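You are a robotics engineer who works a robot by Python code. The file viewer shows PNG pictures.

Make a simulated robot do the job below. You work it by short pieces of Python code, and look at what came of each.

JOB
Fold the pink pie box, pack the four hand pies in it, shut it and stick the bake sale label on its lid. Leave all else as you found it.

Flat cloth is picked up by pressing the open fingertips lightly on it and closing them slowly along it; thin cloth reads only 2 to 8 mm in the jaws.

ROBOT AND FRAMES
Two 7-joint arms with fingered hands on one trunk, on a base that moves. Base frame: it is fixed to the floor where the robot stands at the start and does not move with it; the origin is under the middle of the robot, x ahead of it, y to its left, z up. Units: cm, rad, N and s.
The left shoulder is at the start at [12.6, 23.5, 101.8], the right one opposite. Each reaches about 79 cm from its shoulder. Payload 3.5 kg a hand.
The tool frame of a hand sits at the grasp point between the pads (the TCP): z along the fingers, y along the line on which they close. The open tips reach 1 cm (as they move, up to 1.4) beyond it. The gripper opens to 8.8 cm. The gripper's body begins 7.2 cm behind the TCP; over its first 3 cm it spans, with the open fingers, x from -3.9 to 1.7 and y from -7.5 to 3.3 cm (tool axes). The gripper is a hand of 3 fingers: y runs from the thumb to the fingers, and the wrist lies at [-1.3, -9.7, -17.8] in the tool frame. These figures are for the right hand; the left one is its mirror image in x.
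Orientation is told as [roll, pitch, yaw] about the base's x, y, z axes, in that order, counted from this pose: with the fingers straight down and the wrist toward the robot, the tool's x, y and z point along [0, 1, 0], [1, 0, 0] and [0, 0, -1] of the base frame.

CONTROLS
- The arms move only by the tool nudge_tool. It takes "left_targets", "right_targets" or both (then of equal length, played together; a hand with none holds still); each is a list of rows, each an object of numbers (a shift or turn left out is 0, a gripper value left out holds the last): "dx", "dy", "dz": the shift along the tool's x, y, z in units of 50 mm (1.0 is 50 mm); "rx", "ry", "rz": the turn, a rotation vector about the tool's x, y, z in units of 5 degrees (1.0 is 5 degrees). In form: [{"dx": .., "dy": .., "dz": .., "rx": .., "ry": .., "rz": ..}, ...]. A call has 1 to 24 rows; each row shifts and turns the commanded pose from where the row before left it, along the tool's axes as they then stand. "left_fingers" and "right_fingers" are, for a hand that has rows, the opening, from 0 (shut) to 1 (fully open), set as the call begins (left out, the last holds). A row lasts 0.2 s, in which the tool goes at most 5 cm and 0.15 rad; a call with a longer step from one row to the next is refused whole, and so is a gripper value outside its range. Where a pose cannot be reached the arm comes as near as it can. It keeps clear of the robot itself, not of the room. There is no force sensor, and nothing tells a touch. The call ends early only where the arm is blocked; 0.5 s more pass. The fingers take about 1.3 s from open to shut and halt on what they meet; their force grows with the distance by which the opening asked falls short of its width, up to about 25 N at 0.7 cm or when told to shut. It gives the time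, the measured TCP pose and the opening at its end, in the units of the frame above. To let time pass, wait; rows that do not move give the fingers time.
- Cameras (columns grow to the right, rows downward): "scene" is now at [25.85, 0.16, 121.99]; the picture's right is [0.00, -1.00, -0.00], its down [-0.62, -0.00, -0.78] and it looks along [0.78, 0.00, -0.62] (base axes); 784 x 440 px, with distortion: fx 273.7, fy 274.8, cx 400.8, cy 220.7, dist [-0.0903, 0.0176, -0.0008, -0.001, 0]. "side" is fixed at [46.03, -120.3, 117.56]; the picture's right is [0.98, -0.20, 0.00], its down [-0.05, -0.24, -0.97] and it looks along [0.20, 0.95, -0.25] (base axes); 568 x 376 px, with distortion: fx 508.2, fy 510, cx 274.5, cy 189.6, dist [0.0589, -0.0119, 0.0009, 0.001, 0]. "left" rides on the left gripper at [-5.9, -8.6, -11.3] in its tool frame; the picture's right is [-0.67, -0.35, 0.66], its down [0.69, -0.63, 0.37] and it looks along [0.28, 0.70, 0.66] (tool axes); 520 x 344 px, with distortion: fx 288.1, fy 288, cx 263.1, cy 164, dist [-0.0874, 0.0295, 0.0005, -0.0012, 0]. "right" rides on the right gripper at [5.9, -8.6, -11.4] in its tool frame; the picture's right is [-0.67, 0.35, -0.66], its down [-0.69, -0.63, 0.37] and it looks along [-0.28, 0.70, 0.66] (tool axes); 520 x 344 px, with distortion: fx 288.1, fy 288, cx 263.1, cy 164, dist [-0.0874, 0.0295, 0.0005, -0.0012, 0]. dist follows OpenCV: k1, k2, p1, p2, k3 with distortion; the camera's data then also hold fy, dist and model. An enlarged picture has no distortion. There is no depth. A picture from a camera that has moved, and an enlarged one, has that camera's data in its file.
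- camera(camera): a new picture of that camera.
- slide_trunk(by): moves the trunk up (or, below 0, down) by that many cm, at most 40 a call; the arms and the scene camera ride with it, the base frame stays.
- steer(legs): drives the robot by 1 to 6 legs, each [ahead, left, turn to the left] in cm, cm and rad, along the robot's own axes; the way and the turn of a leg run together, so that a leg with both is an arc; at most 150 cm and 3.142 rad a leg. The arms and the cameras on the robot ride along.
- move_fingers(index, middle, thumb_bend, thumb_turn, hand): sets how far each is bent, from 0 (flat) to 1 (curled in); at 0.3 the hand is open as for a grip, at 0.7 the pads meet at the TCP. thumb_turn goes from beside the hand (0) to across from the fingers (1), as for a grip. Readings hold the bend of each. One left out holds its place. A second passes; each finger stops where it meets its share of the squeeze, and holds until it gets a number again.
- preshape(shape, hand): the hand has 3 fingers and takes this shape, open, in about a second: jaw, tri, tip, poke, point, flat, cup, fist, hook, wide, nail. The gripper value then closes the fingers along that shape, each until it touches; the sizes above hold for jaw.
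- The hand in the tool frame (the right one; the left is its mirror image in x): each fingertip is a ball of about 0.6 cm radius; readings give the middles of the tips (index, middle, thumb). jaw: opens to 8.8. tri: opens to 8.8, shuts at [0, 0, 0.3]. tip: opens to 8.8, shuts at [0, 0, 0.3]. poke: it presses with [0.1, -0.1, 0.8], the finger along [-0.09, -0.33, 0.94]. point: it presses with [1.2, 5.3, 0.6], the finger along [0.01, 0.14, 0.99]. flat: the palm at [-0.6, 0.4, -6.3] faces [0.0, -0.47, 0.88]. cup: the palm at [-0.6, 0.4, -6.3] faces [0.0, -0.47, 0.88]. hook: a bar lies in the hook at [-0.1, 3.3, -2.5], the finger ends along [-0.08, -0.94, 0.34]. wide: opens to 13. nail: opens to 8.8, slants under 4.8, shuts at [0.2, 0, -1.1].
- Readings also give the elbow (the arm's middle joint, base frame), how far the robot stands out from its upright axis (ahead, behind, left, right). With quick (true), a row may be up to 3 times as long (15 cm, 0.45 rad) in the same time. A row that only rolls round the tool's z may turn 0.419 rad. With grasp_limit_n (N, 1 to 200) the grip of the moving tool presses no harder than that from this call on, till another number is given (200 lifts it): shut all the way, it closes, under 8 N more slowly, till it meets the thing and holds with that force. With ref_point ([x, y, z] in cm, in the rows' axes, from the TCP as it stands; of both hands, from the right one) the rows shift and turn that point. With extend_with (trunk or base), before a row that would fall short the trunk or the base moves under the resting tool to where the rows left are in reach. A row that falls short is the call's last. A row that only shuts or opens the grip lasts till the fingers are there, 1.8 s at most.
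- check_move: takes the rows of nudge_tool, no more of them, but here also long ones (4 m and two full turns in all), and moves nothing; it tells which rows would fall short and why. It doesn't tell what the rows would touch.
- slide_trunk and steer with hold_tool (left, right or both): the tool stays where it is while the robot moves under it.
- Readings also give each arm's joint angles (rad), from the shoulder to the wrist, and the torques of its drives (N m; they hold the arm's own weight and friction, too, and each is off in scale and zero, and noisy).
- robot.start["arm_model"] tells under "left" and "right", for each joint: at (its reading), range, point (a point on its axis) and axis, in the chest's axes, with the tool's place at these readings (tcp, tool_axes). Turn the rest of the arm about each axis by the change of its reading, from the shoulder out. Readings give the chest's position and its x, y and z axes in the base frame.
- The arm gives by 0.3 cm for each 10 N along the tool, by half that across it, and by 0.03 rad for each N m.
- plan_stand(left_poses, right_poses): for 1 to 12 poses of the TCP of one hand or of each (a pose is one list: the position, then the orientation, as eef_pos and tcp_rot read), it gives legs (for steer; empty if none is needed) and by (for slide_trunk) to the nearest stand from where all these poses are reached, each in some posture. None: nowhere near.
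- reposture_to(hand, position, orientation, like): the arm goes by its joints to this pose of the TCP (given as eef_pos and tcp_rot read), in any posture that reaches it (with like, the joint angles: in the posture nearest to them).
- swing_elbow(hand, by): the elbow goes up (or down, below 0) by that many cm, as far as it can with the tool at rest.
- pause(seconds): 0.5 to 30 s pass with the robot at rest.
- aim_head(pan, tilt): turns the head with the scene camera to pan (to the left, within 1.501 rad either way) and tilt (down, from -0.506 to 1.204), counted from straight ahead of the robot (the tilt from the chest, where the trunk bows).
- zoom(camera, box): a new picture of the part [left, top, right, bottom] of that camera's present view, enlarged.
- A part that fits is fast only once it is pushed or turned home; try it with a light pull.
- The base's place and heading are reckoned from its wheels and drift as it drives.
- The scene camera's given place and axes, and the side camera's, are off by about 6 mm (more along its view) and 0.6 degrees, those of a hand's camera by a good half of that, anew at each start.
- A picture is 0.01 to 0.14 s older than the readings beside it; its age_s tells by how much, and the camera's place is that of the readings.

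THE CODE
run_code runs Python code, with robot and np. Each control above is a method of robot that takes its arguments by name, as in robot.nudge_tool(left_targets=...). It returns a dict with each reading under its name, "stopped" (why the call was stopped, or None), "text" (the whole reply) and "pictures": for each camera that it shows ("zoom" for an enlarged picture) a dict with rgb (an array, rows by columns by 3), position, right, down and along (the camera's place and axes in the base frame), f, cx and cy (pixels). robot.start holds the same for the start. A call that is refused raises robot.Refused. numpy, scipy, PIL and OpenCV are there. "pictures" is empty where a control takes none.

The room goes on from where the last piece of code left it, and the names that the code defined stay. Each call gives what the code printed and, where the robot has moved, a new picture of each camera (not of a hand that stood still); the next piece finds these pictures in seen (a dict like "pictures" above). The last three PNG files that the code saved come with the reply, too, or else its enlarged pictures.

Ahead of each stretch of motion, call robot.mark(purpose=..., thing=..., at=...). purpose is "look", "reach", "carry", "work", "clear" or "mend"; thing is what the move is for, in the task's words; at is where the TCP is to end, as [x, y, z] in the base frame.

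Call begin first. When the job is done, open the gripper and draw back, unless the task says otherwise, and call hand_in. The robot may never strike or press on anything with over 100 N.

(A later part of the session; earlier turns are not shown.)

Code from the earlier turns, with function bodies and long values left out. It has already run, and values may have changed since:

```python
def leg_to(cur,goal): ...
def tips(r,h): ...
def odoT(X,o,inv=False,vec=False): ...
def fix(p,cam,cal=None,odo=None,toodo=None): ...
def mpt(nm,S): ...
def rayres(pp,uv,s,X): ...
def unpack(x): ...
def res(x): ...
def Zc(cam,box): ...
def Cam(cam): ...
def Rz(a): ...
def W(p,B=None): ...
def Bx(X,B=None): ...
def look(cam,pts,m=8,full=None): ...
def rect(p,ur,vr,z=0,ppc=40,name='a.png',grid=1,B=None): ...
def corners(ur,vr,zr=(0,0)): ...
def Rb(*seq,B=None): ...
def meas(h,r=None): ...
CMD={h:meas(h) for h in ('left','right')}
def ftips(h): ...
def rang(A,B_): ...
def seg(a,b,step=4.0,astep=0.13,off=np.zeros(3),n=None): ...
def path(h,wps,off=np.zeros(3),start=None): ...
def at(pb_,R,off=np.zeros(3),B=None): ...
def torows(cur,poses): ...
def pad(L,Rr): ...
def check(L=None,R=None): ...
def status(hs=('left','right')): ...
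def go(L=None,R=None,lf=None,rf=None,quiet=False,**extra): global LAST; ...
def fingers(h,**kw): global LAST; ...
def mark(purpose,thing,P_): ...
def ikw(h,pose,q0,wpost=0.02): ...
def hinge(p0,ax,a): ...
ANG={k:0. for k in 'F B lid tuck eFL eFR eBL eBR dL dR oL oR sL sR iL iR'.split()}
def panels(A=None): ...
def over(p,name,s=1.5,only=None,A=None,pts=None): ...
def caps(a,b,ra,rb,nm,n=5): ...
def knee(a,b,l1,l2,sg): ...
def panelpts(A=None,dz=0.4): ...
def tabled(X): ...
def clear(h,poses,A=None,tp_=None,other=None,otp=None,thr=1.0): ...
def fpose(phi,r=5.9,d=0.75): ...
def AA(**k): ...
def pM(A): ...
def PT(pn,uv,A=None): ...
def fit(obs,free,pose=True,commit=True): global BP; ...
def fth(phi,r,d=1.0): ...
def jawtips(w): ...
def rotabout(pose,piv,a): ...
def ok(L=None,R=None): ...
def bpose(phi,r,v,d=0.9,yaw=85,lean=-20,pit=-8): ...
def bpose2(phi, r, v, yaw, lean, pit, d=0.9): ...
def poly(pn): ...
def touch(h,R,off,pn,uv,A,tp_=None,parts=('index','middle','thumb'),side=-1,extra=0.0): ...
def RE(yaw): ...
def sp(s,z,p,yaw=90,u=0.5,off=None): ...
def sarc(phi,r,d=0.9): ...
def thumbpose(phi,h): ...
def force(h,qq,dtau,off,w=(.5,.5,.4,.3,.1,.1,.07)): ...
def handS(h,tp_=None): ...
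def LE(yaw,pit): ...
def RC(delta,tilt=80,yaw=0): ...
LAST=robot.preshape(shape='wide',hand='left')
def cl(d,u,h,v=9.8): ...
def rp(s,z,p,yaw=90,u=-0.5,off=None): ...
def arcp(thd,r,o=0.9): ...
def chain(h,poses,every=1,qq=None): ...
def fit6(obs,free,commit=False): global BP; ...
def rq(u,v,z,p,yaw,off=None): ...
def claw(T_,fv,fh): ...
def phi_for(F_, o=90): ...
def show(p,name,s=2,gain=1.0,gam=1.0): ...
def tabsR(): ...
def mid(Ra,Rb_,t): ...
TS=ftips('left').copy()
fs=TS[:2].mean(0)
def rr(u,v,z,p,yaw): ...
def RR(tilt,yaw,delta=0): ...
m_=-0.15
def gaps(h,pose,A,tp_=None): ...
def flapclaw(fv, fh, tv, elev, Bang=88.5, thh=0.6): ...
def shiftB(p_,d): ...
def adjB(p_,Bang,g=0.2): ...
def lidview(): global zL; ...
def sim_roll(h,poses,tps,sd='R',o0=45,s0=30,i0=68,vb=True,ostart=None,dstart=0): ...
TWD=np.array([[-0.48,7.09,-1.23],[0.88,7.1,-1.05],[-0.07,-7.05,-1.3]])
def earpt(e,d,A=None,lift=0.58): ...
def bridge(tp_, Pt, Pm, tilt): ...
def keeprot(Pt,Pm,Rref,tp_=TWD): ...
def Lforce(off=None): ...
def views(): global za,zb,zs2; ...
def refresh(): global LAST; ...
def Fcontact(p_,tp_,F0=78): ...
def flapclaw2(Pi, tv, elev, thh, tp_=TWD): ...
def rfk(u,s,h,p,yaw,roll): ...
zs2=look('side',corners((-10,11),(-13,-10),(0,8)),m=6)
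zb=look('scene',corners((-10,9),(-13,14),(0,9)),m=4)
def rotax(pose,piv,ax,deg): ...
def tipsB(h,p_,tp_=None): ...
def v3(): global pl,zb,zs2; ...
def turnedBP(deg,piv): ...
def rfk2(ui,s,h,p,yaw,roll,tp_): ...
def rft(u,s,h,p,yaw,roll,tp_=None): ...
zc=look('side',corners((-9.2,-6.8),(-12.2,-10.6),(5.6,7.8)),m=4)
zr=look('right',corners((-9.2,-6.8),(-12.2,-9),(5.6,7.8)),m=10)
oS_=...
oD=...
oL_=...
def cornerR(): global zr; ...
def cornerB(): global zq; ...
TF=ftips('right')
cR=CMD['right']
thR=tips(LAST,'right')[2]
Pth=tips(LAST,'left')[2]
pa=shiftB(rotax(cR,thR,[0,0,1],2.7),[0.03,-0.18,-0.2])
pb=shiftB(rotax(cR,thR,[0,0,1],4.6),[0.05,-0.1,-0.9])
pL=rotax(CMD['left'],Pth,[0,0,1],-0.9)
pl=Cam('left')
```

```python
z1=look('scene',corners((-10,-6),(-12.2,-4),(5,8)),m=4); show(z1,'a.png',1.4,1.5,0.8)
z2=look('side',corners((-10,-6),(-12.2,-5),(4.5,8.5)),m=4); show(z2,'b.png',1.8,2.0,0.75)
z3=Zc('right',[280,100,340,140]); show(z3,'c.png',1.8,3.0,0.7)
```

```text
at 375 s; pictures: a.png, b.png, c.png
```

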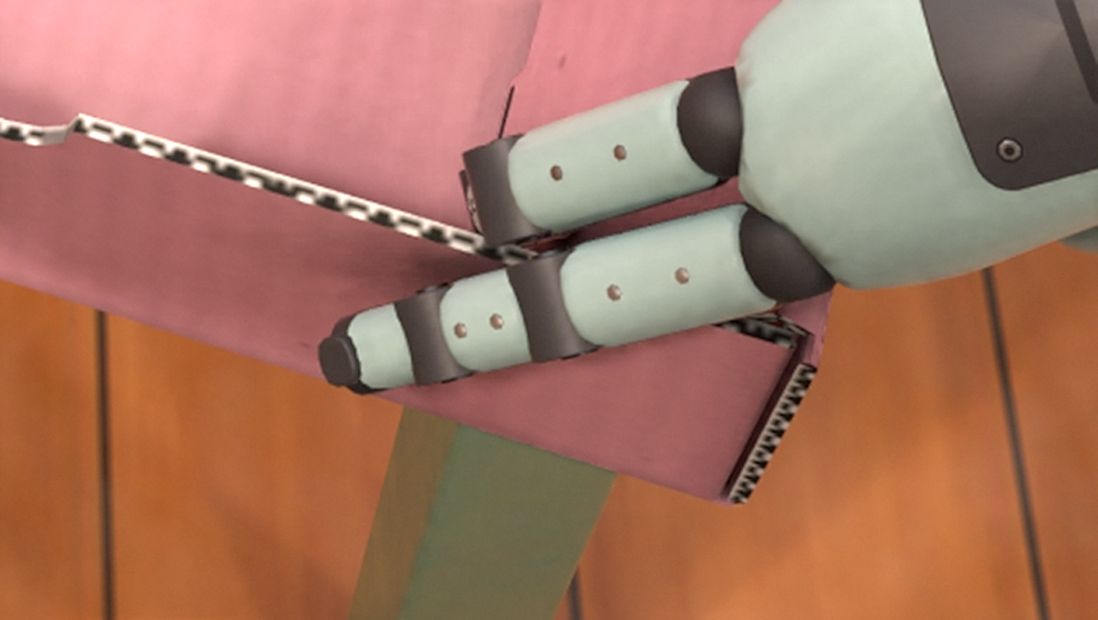

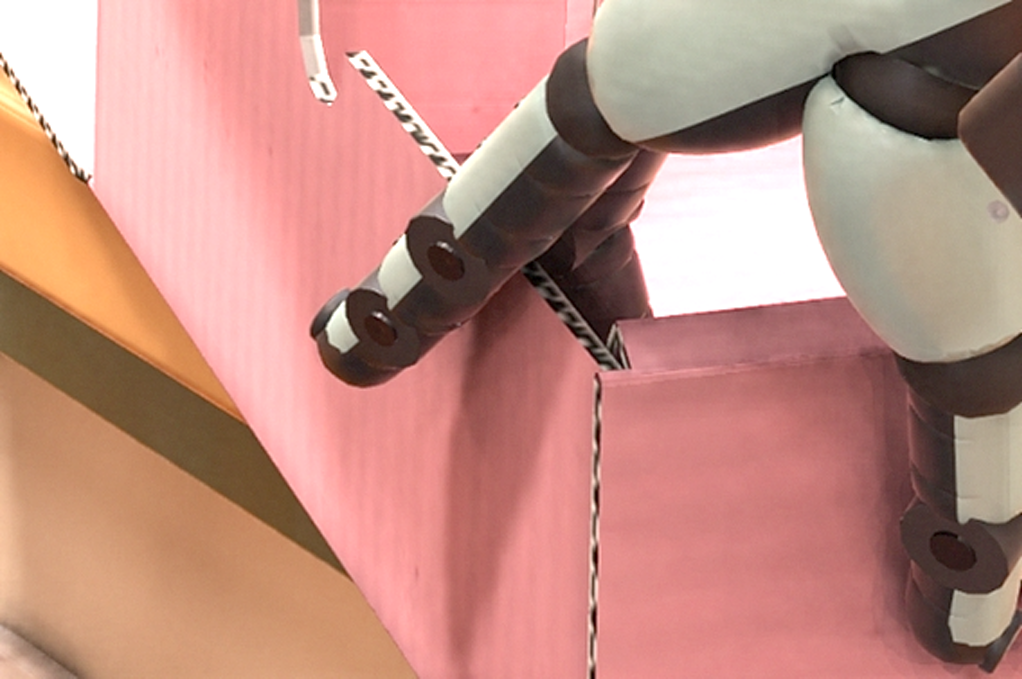

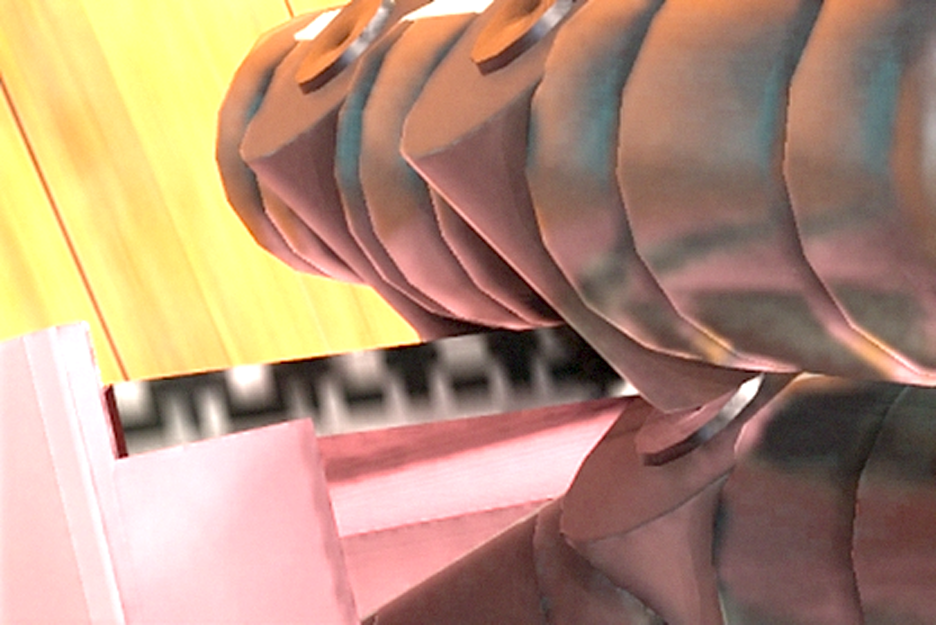

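```python
def Fidx(p_,tp_):
    X=Bx(p_[0]+np.linspace([1.0,2.2,-6.4],tp_[0],30)@p_[1].T); best=None
    for F_ in np.arange(70,99,0.25):
        M=pM(AA(F=F_))['F']; x=(X-M[:3,3])@M[:3,:3]; d=np.hypot(np.maximum(0,-14.75-x[:,0]),np.maximum(0,np.abs(x[:,2]+0.15)-0.15))-0.62
        if d.min()<0: best=F_
    return best
TF=ftips('right'); cR=CMD['right']; thR=tips(LAST,'right')[2]; Pth=tips(LAST,'left')[2]
pb=shiftB(rotax(cR,thR,[0,0,1],4.0),[0.04,-0.03,0]); print(Fidx(meas('right'),TF),Fidx(cR,TF),Fidx(pb,TF),tipsB('right',pb).round(2).tolist())
pL=rotax(CMD['left'],Pth,[0,0,1],-0.6)
go(L=[pL],R=seg(cR,pb,n=2,off=TF[2])); print(ftips('right'))
cornerR(); cornerB(); zc=look('side',corners((-9.2,-6.8),(-12.2,-10.6),(5.6,7.8)),m=4); show(zc,'c.png',1.6,1.8,0.8)
```

```text
91.0 90.75 88.75 [[-9.21, -6.34, 5.21], [-5.61, -8.18, 4.0], [-3.42, -12.39, 4.02]]
t 376.3
left tcp [ 3.04 11.42  1.87] err [-0.04  0.09  0.48] [0.5 1.7 0.7] w 13.0 bend [0.14, 0.15, 0.0, 1.0]
   tips [[9.22, 10.0, 5.16], [9.95, 10.53, 4.05], [-3.28, 14.63, 0.57]] tq [7.54, 5.35, -0.42, -1.38, -1.39, -1.84, -1.07] q [1.18, 0.86, -1.84, 1.34, 0.38, 0.88, 1.24] elb [-21.  37.  29.]
right tcp [ -3.88 -12.05   4.18] err [ 0.1   0.07 -0.02] [0.1 0.1 0.2] w 6.87 bend [0.06, 0.38, 0.76, 1.0]
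   tips [[-8.91, -6.38, 4.96], [-5.23, -8.04, 3.96], [-3.32, -12.33, 4.0]] tq [7.71, 1.64, 3.43, 0.99, -0.03, -0.08, -0.04] q [1.81, 0.97, -2.35, 2.26, -0.04, -0.17, 0.97] elb [  4. -37.  46.]
[[ 0.66  7.46 -1.35]
 [-1.1   4.08  0.29]
 [-0.25 -0.54  0.28]]
at 377 s; pictures: scene, right, side, b.png, a.png, c.png
```

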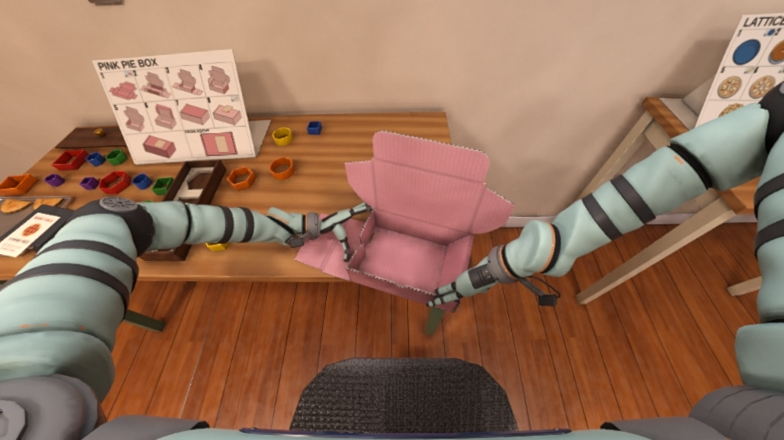

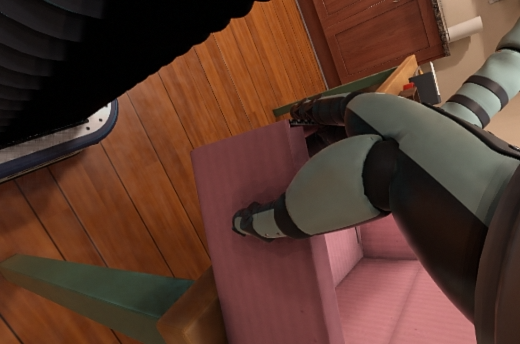

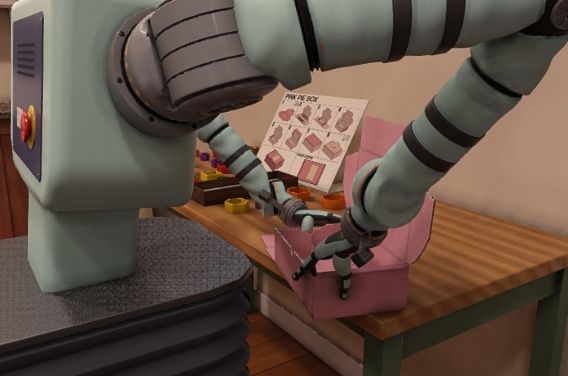

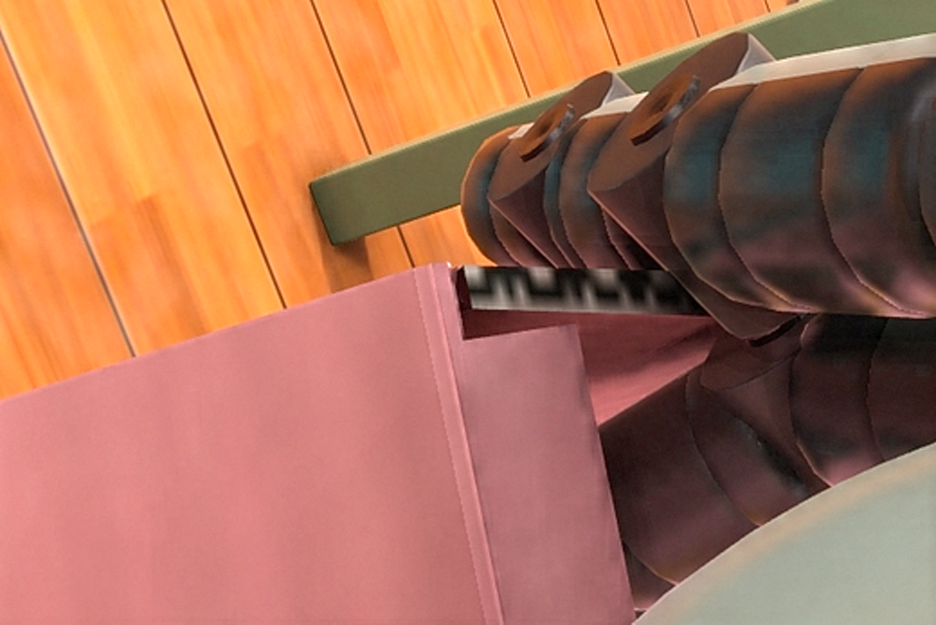

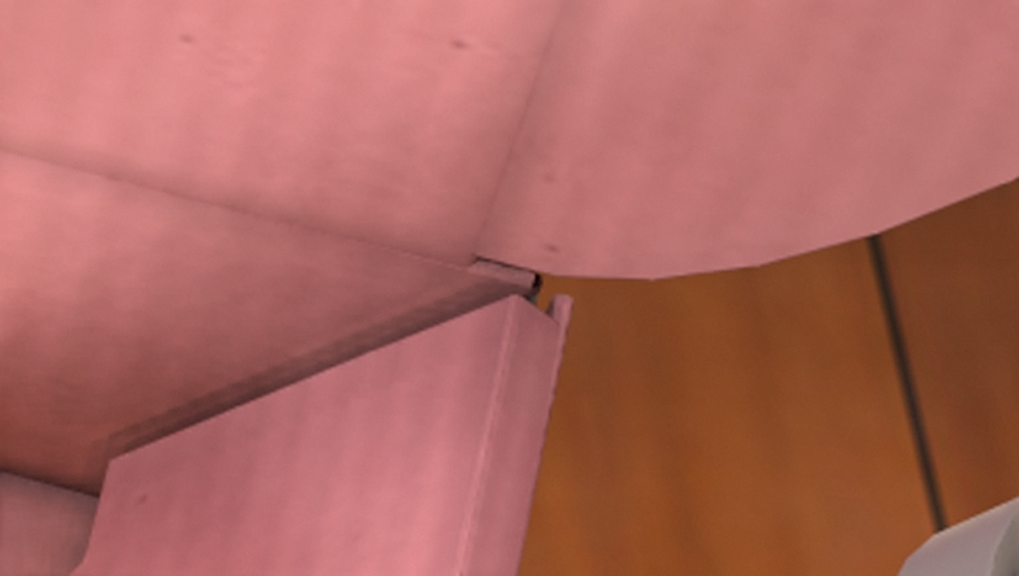

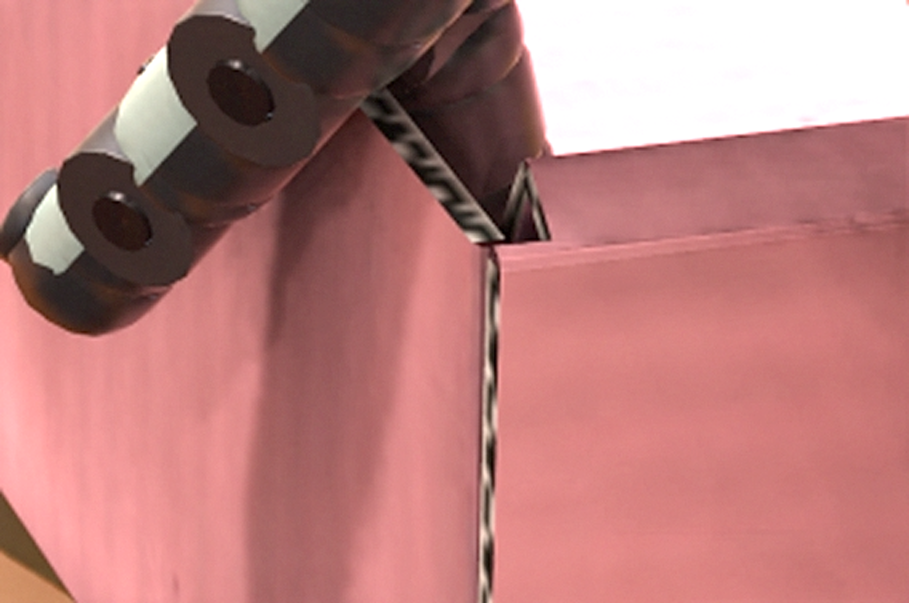

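```python
mark('work','pie box: press the right inner wall against the ears',CMD['right'][0])
fingers('right',middle=0.76); print(LAST['text'][:200]); status()
cornerR(); zc=look('side',corners((-9.2,-6.8),(-12.2,-10.6),(5.6,7.8)),m=4); show(zc,'c.png',1.6,1.8,0.8)
za=look('left',corners((0,7.5),(-11.5,-10),(0,3)),m=4); show(za,'a.png',2,1.5,0.8)
```

```text
right [0.07, 0.44, 0.77, 1.0] [[0.64, 7.42, -1.27], [-0.89, 3.37, 0.43], [-0.19, -0.66, 0.3]] None
time: 377.9
left_eef_pos: [75.79, -29.27, 80.31]
left_tcp_rot: [-0.975, -0.315, -0.276]
left_width: 13.0
left_shape: wide
left_bend: [0.13, 0.15, 0.0, 0.99]
left_fingertips: [[-0.53, 7.01, -1.21], [0.
left tcp [ 3.04 11.24  2.12] err [-0.04 -0.09  0.73] [0.6 2.2 0.8] w 13.0 bend [0.13, 0.15, 0.0, 0.99]
   tips [[9.24, 9.83, 5.35], [9.97, 10.36, 4.24], [-3.28, 14.55, 0.68]] tq [6.14, 6.02, -1.73, -2.5, -1.85, -2.54, -1.44] q [1.18, 0.86, -1.84, 1.35, 0.39, 0.87, 1.25] elb [-21.  37.  29.]
right tcp [ -3.91 -12.05   4.2 ] err [ 0.07  0.06 -0.  ] [0.2 0.2 0.1] w 6.74 bend [0.07, 0.44, 0.77, 1.0]
   tips [[-8.87, -6.4, 4.92], [-5.0, -8.73, 3.84], [-3.32, -12.47, 3.99]] tq [7.37, 1.63, 3.27, 0.55, -0.01, -0.16, -0.12] q [1.81, 0.97, -2.35, 2.26, -0.04, -0.17, 0.97] elb [  4. -37.  46.]
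at 378 s; pictures: scene, side, b.png, c.png, a.png
```

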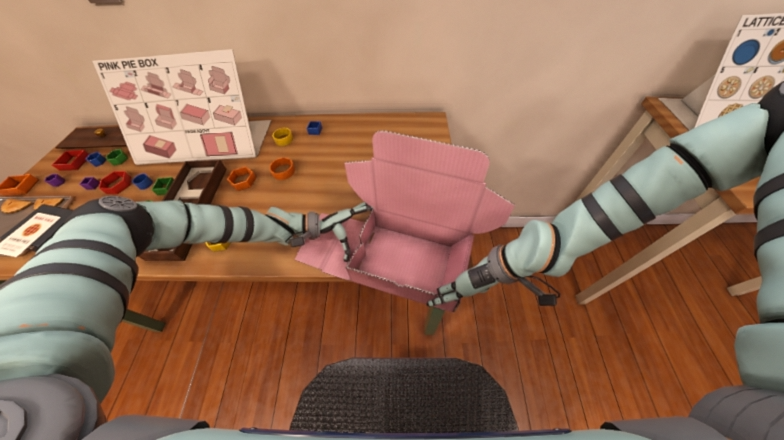

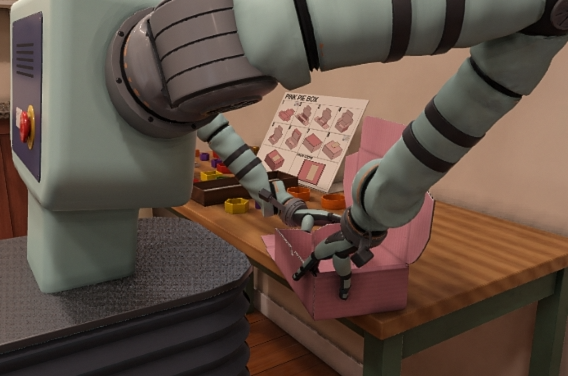

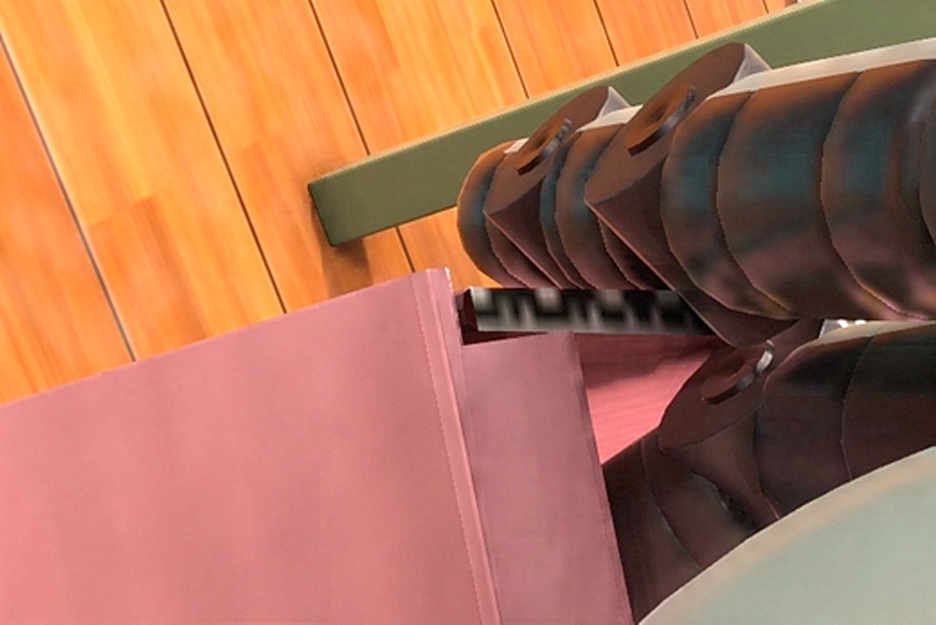

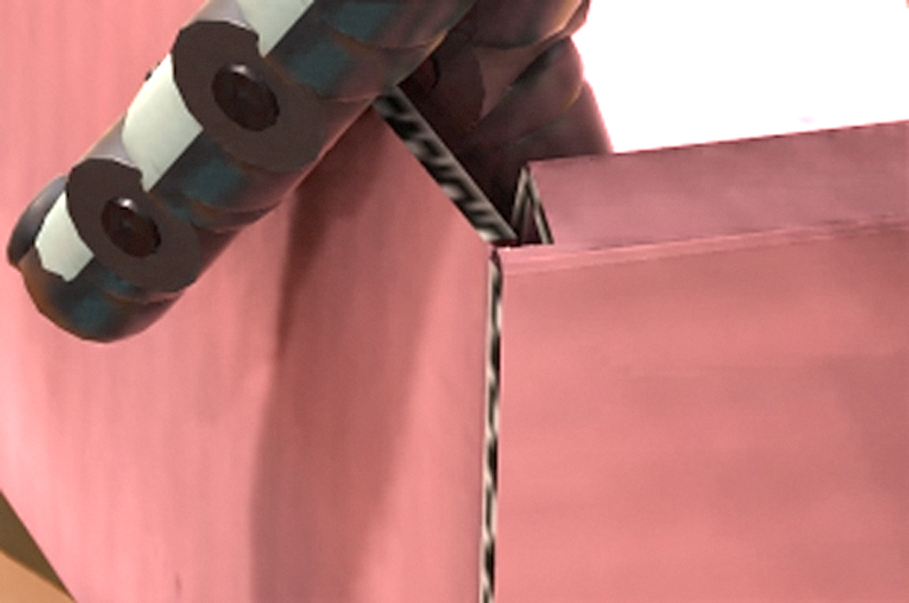

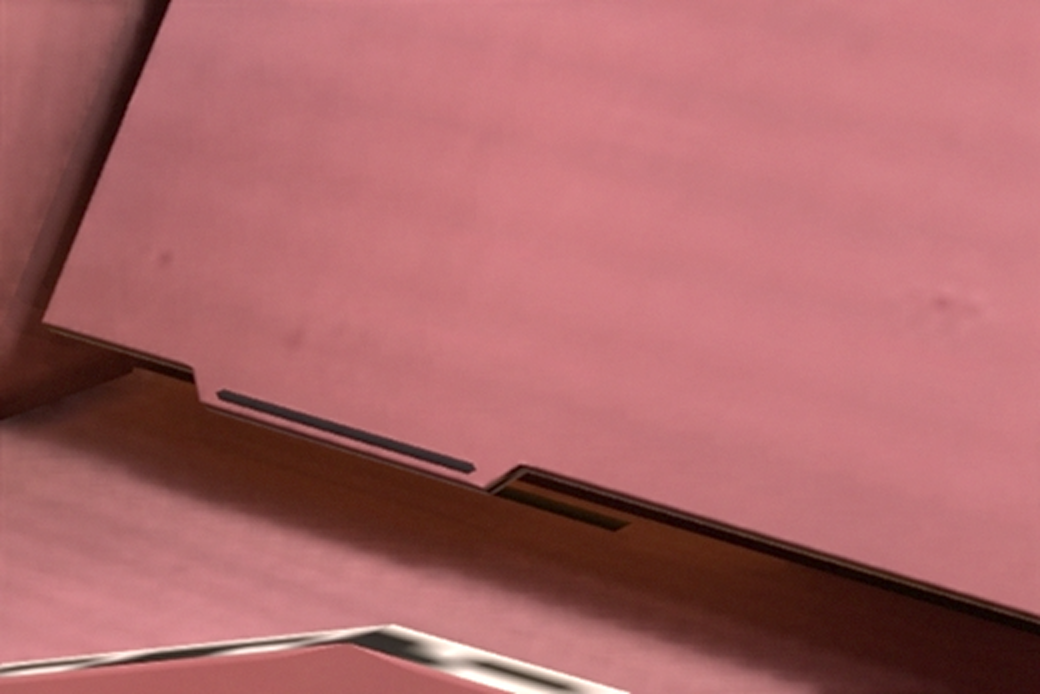

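```python
fingers('right',middle=0.9); status(('right',))
LAST=robot.pause(seconds=0.6); print(LAST['right_bend'],LAST['right_fingertips'])
cornerR(); zc=look('side',corners((-9.2,-6.8),(-12.2,-10.6),(5.6,7.8)),m=4); show(zc,'c.png',1.6,1.8,0.8)
za=look('left',corners((0,7.5),(-11.5,-10),(0,3)),m=4); show(za,'a.png',2,1.5,0.8)
```

```text
right [0.08, 0.49, 0.76, 1.0] [[0.72, 7.26, -1.23], [-0.94, 2.74, 0.39], [-0.19, -0.61, 0.33]] None
right tcp [ -3.9  -12.03   4.2 ] err [ 0.08  0.08 -0.  ] [0.2 0.2 0.1] w 6.67 bend [0.08, 0.49, 0.76, 1.0]
   tips [[-8.82, -6.55, 4.87], [-4.6, -9.21, 3.92], [-3.33, -12.4, 3.95]] tq [7.79, 2.47, 3.5, 0.5, -0.05, -0.24, -0.18] q [1.81, 0.97, -2.35, 2.26, -0.04, -0.17, 0.97] elb [  4. -37.  46.]
[0.08, 0.49, 0.76, 1.0] [[0.72, 7.26, -1.23], [-0.94, 2.74, 0.39], [-0.19, -0.61, 0.33]]
at 380 s; pictures: scene, side, b.png, c.png, a.png
```

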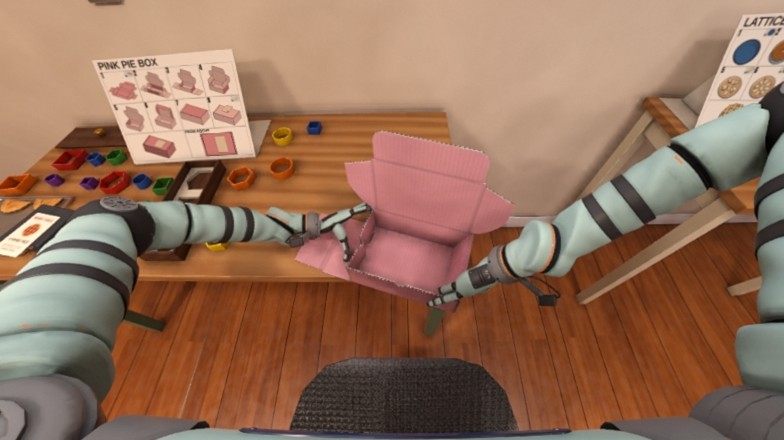

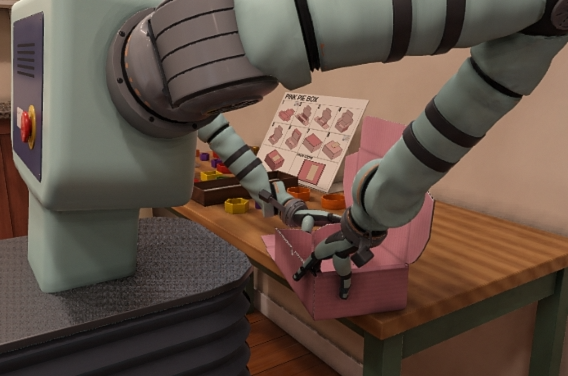

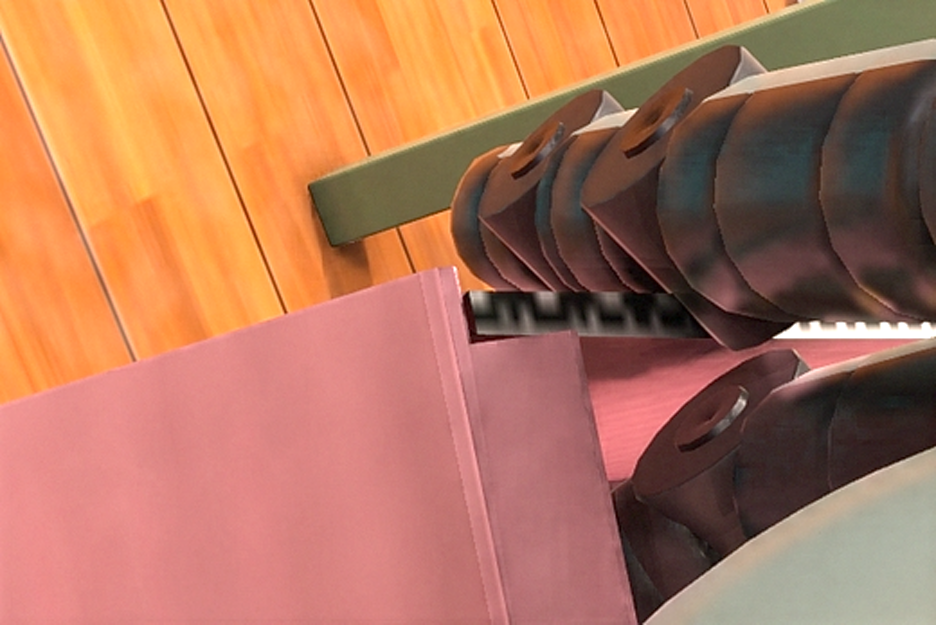

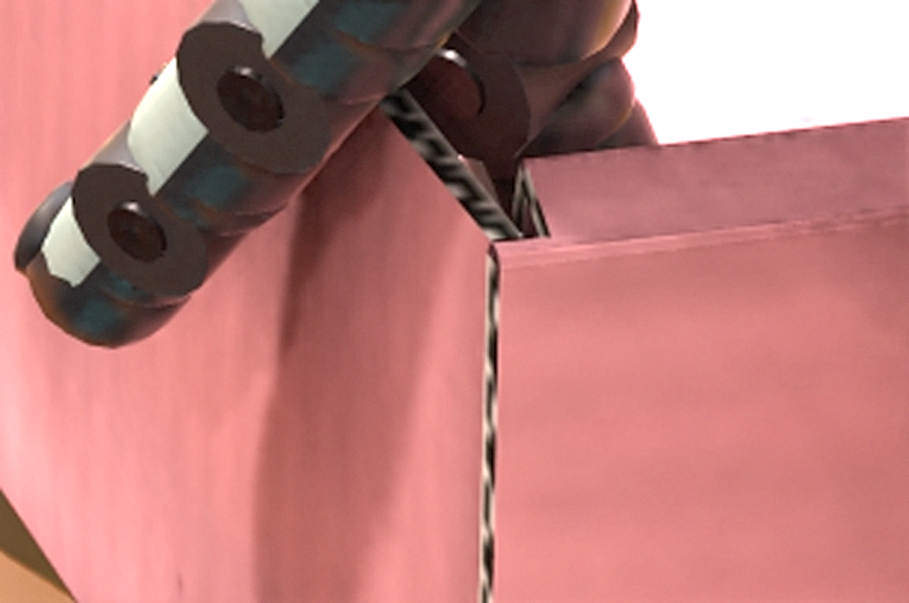

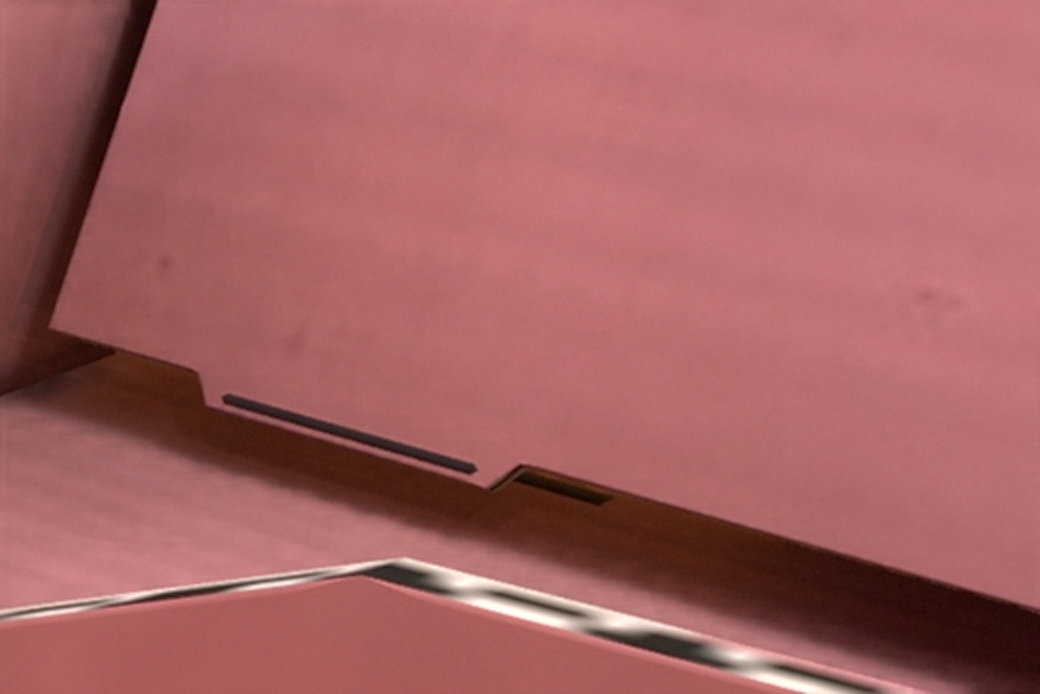

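```python
fingers('right',index=0.05,middle=0.9); status(('right',))
def chk():
    global zc,za
    cornerR(); zc=look('side',corners((-9.2,-6.8),(-12.2,-10.6),(5.6,7.8)),m=4); show(zc,'c.png',1.6,1.8,0.8)
    za=look('left',corners((0,7.5),(-11.5,-10),(0,3)),m=4); show(za,'a.png',2,1.5,0.8)
chk()
```

```text
right [0.06, 0.55, 0.74, 1.0] [[0.66, 7.5, -1.38], [-0.93, 2.19, 0.5], [-0.4, -0.74, 0.43]] None
right tcp [ -3.92 -12.04   4.2 ] err [ 0.06  0.07 -0.  ] [0.1 0.1 0.1] w 6.97 bend [0.06, 0.55, 0.74, 1.0]
   tips [[-8.96, -6.34, 5.0], [-4.29, -9.67, 3.83], [-3.09, -12.39, 3.92]] tq [7.53, 2.78, 3.2, 0.08, -0.1, -0.28, -0.16] q [1.81, 0.97, -2.35, 2.26, -0.04, -0.17, 0.97] elb [  4. -37.  46.]
at 381 s; pictures: scene, right, side, b.png, c.png, a.png
```

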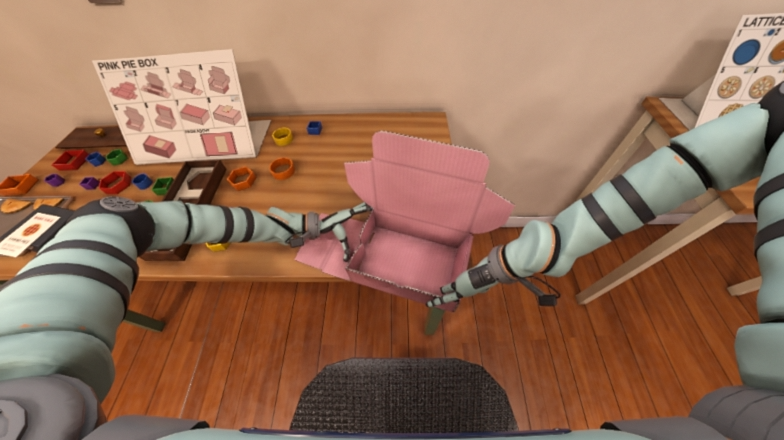

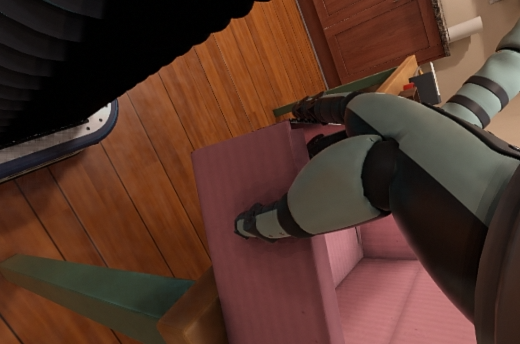

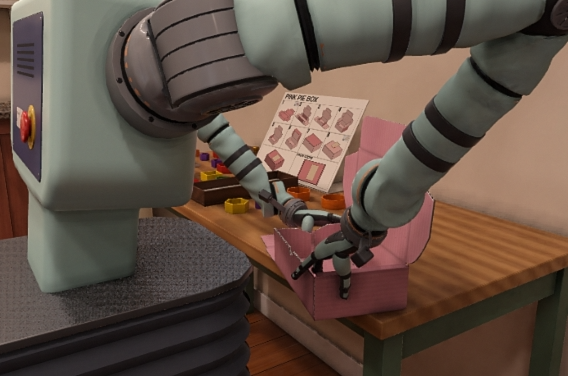

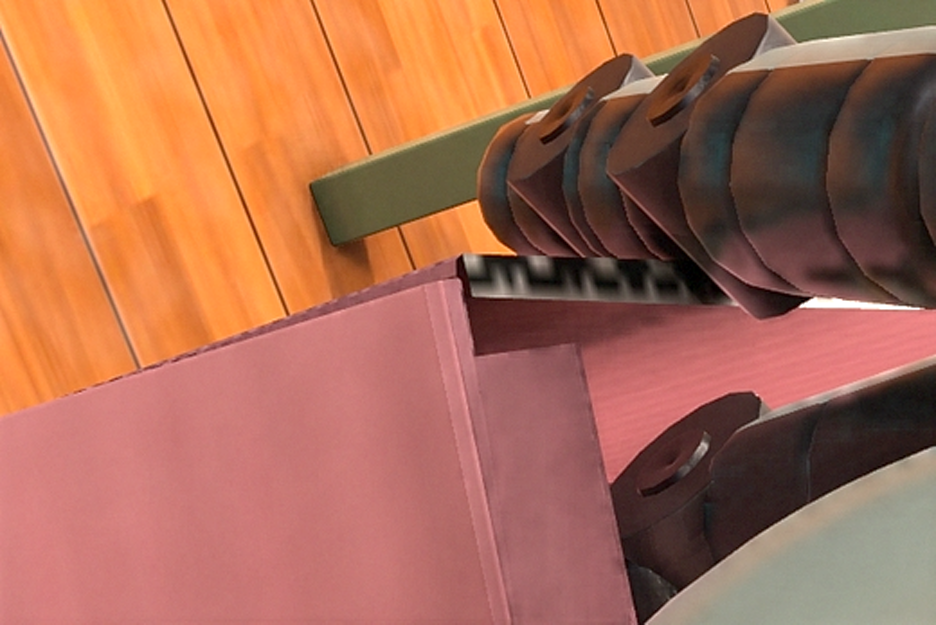

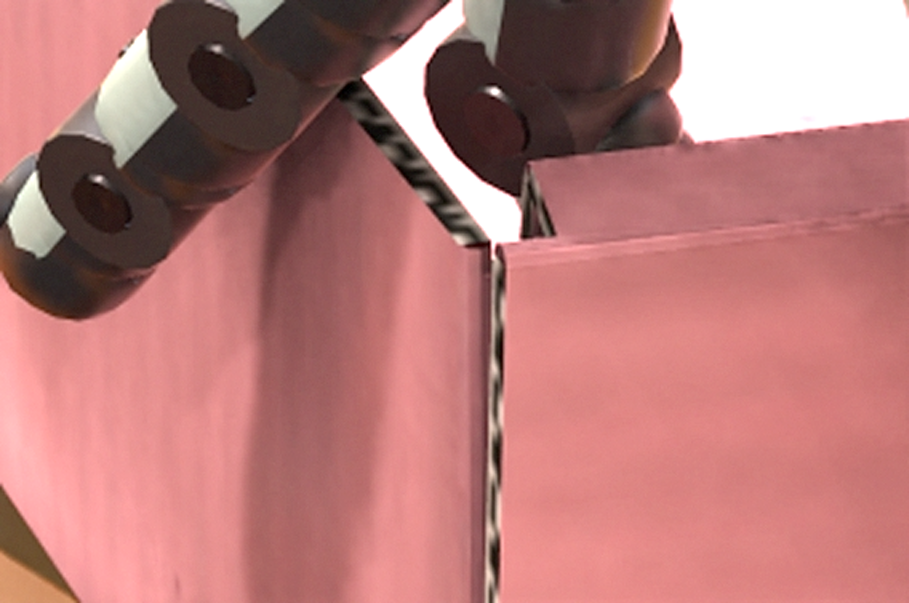

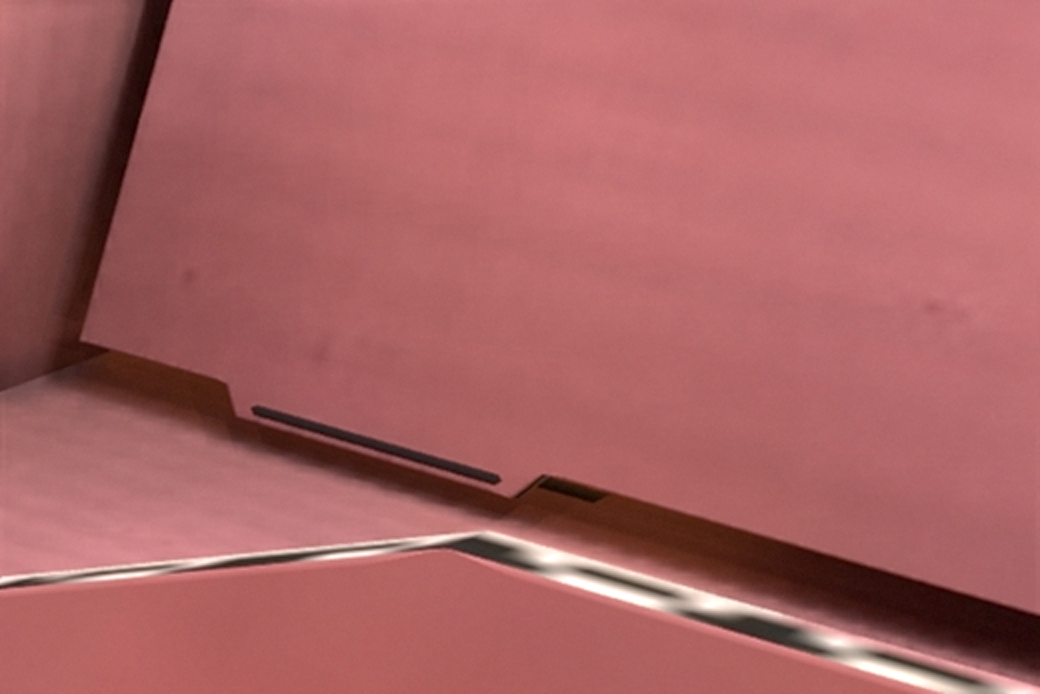

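```python
fingers('right',middle=0.9); fingers('right',middle=0.9); status(('right',)); chk()
```

```text
right [0.08, 0.59, 0.33, 1.0] [[0.8, 7.35, -1.05], [-1.01, 1.58, 0.56], [-0.55, -0.69, 0.37]] None
right [0.07, 0.65, 0.74, 1.0] [[0.79, 7.48, -1.17], [-0.91, 1.09, 0.38], [-0.62, -0.78, 0.38]] None
right tcp [ -3.85 -12.01   4.18] err [ 0.13  0.1  -0.02] [0.1 0.1 0.2] w 6.89 bend [0.07, 0.65, 0.74, 1.0]
   tips [[-8.95, -6.39, 4.75], [-3.65, -10.57, 3.98], [-2.83, -12.27, 4.0]] tq [7.68, 3.35, 2.61, 0.4, 0.02, -0.35, -0.12] q [1.81, 0.97, -2.35, 2.26, -0.04, -0.17, 0.97] elb [  4. -37.  46.]
at 384 s; pictures: scene, side, b.png, c.png, a.png
```

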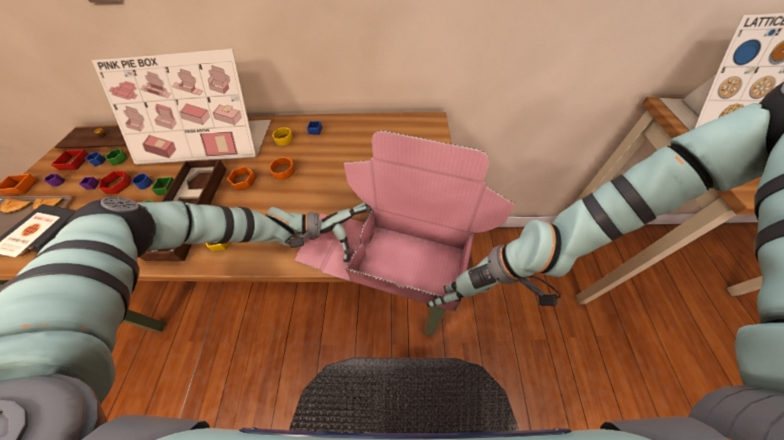

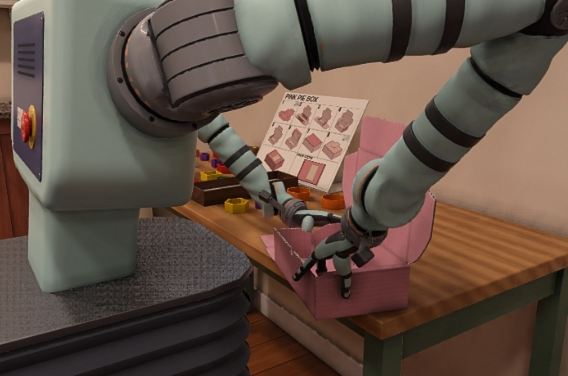

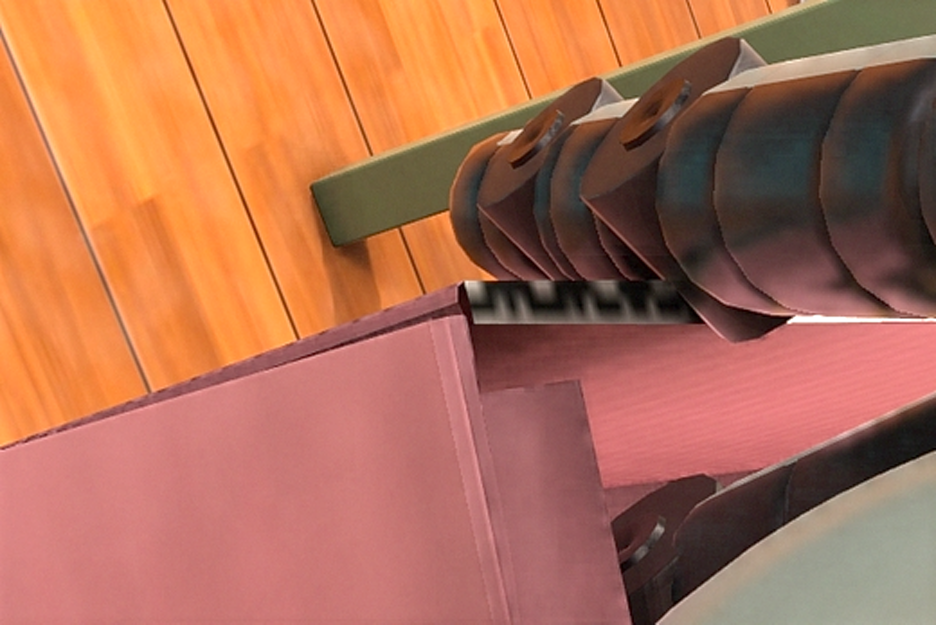

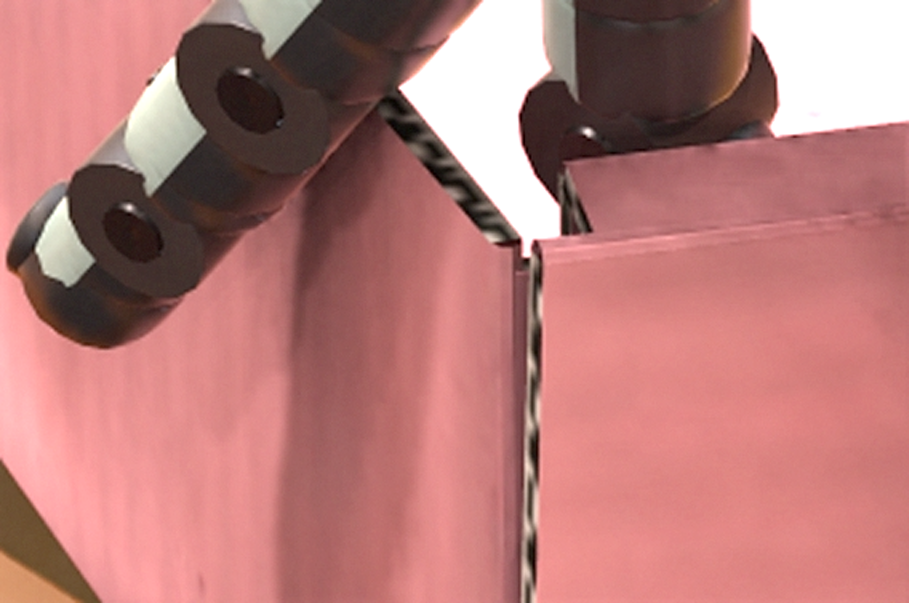

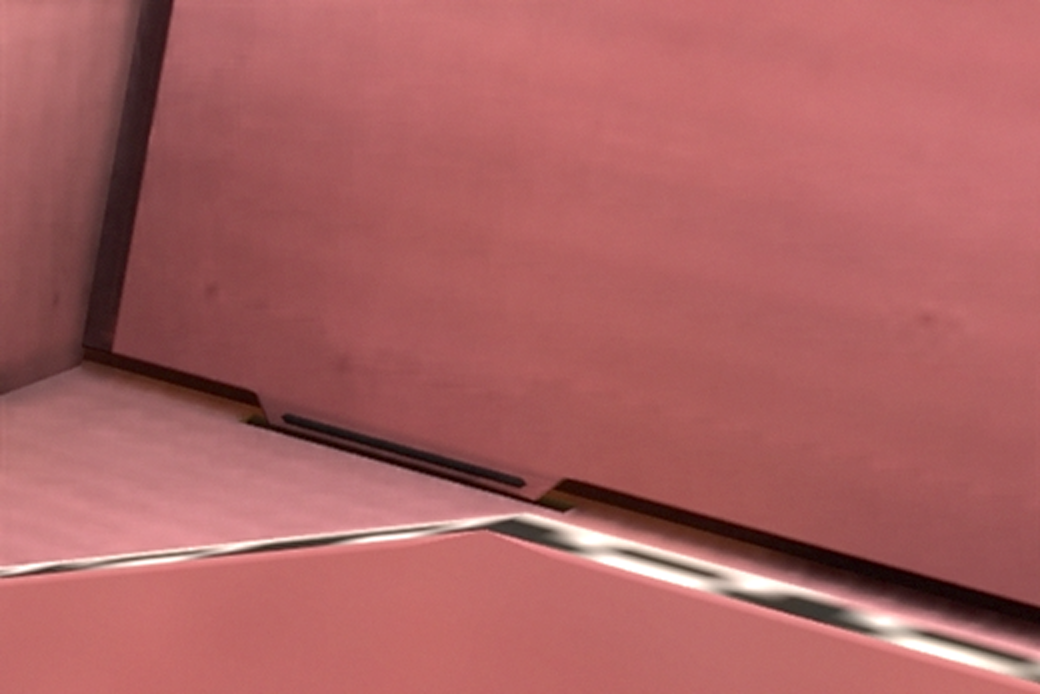

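```python
import inspect
ANG.update(F=87.3,B=88.5,oR=90,sR=61,iR=118)
v3()
status()
print(TS, fs, TWD)
```

```text
left tcp [ 3.19 11.42  1.93] err [0.11 0.09 0.54] [0.5 1.6 0.5] w 12.99 bend [0.13, 0.15, 0.0, 1.0]
   tips [[9.32, 10.0, 5.17], [10.09, 10.51, 4.12], [-3.14, 14.58, 0.56]] tq [7.01, 4.35, 0.37, -0.95, -1.25, -1.25, -0.8] q [1.18, 0.85, -1.84, 1.33, 0.37, 0.89, 1.24] elb [-21.  37.  29.]
right tcp [ -3.85 -12.01   4.18] err [ 0.13  0.1  -0.02] [0.1 0.1 0.2] w 6.89 bend [0.07, 0.65, 0.74, 1.0]
   tips [[-8.95, -6.39, 4.75], [-3.65, -10.57, 3.98], [-2.83, -12.27, 4.0]] tq [7.68, 3.35, 2.61, 0.4, 0.02, -0.35, -0.12] q [1.81, 0.97, -2.35, 2.26, -0.04, -0.17, 0.97] elb [  4. -37.  46.]
[[-0.62 -0.28  0.12]
 [ 0.93  0.11  0.29]
 [ 0.16  0.08 -0.02]] [ 0.155 -0.085  0.205] [[-0.48  7.09 -1.23]
 [ 0.88  7.1  -1.05]
 [-0.07 -7.05 -1.3 ]]
at 384 s; pictures: a.png, b.png, c.png
```

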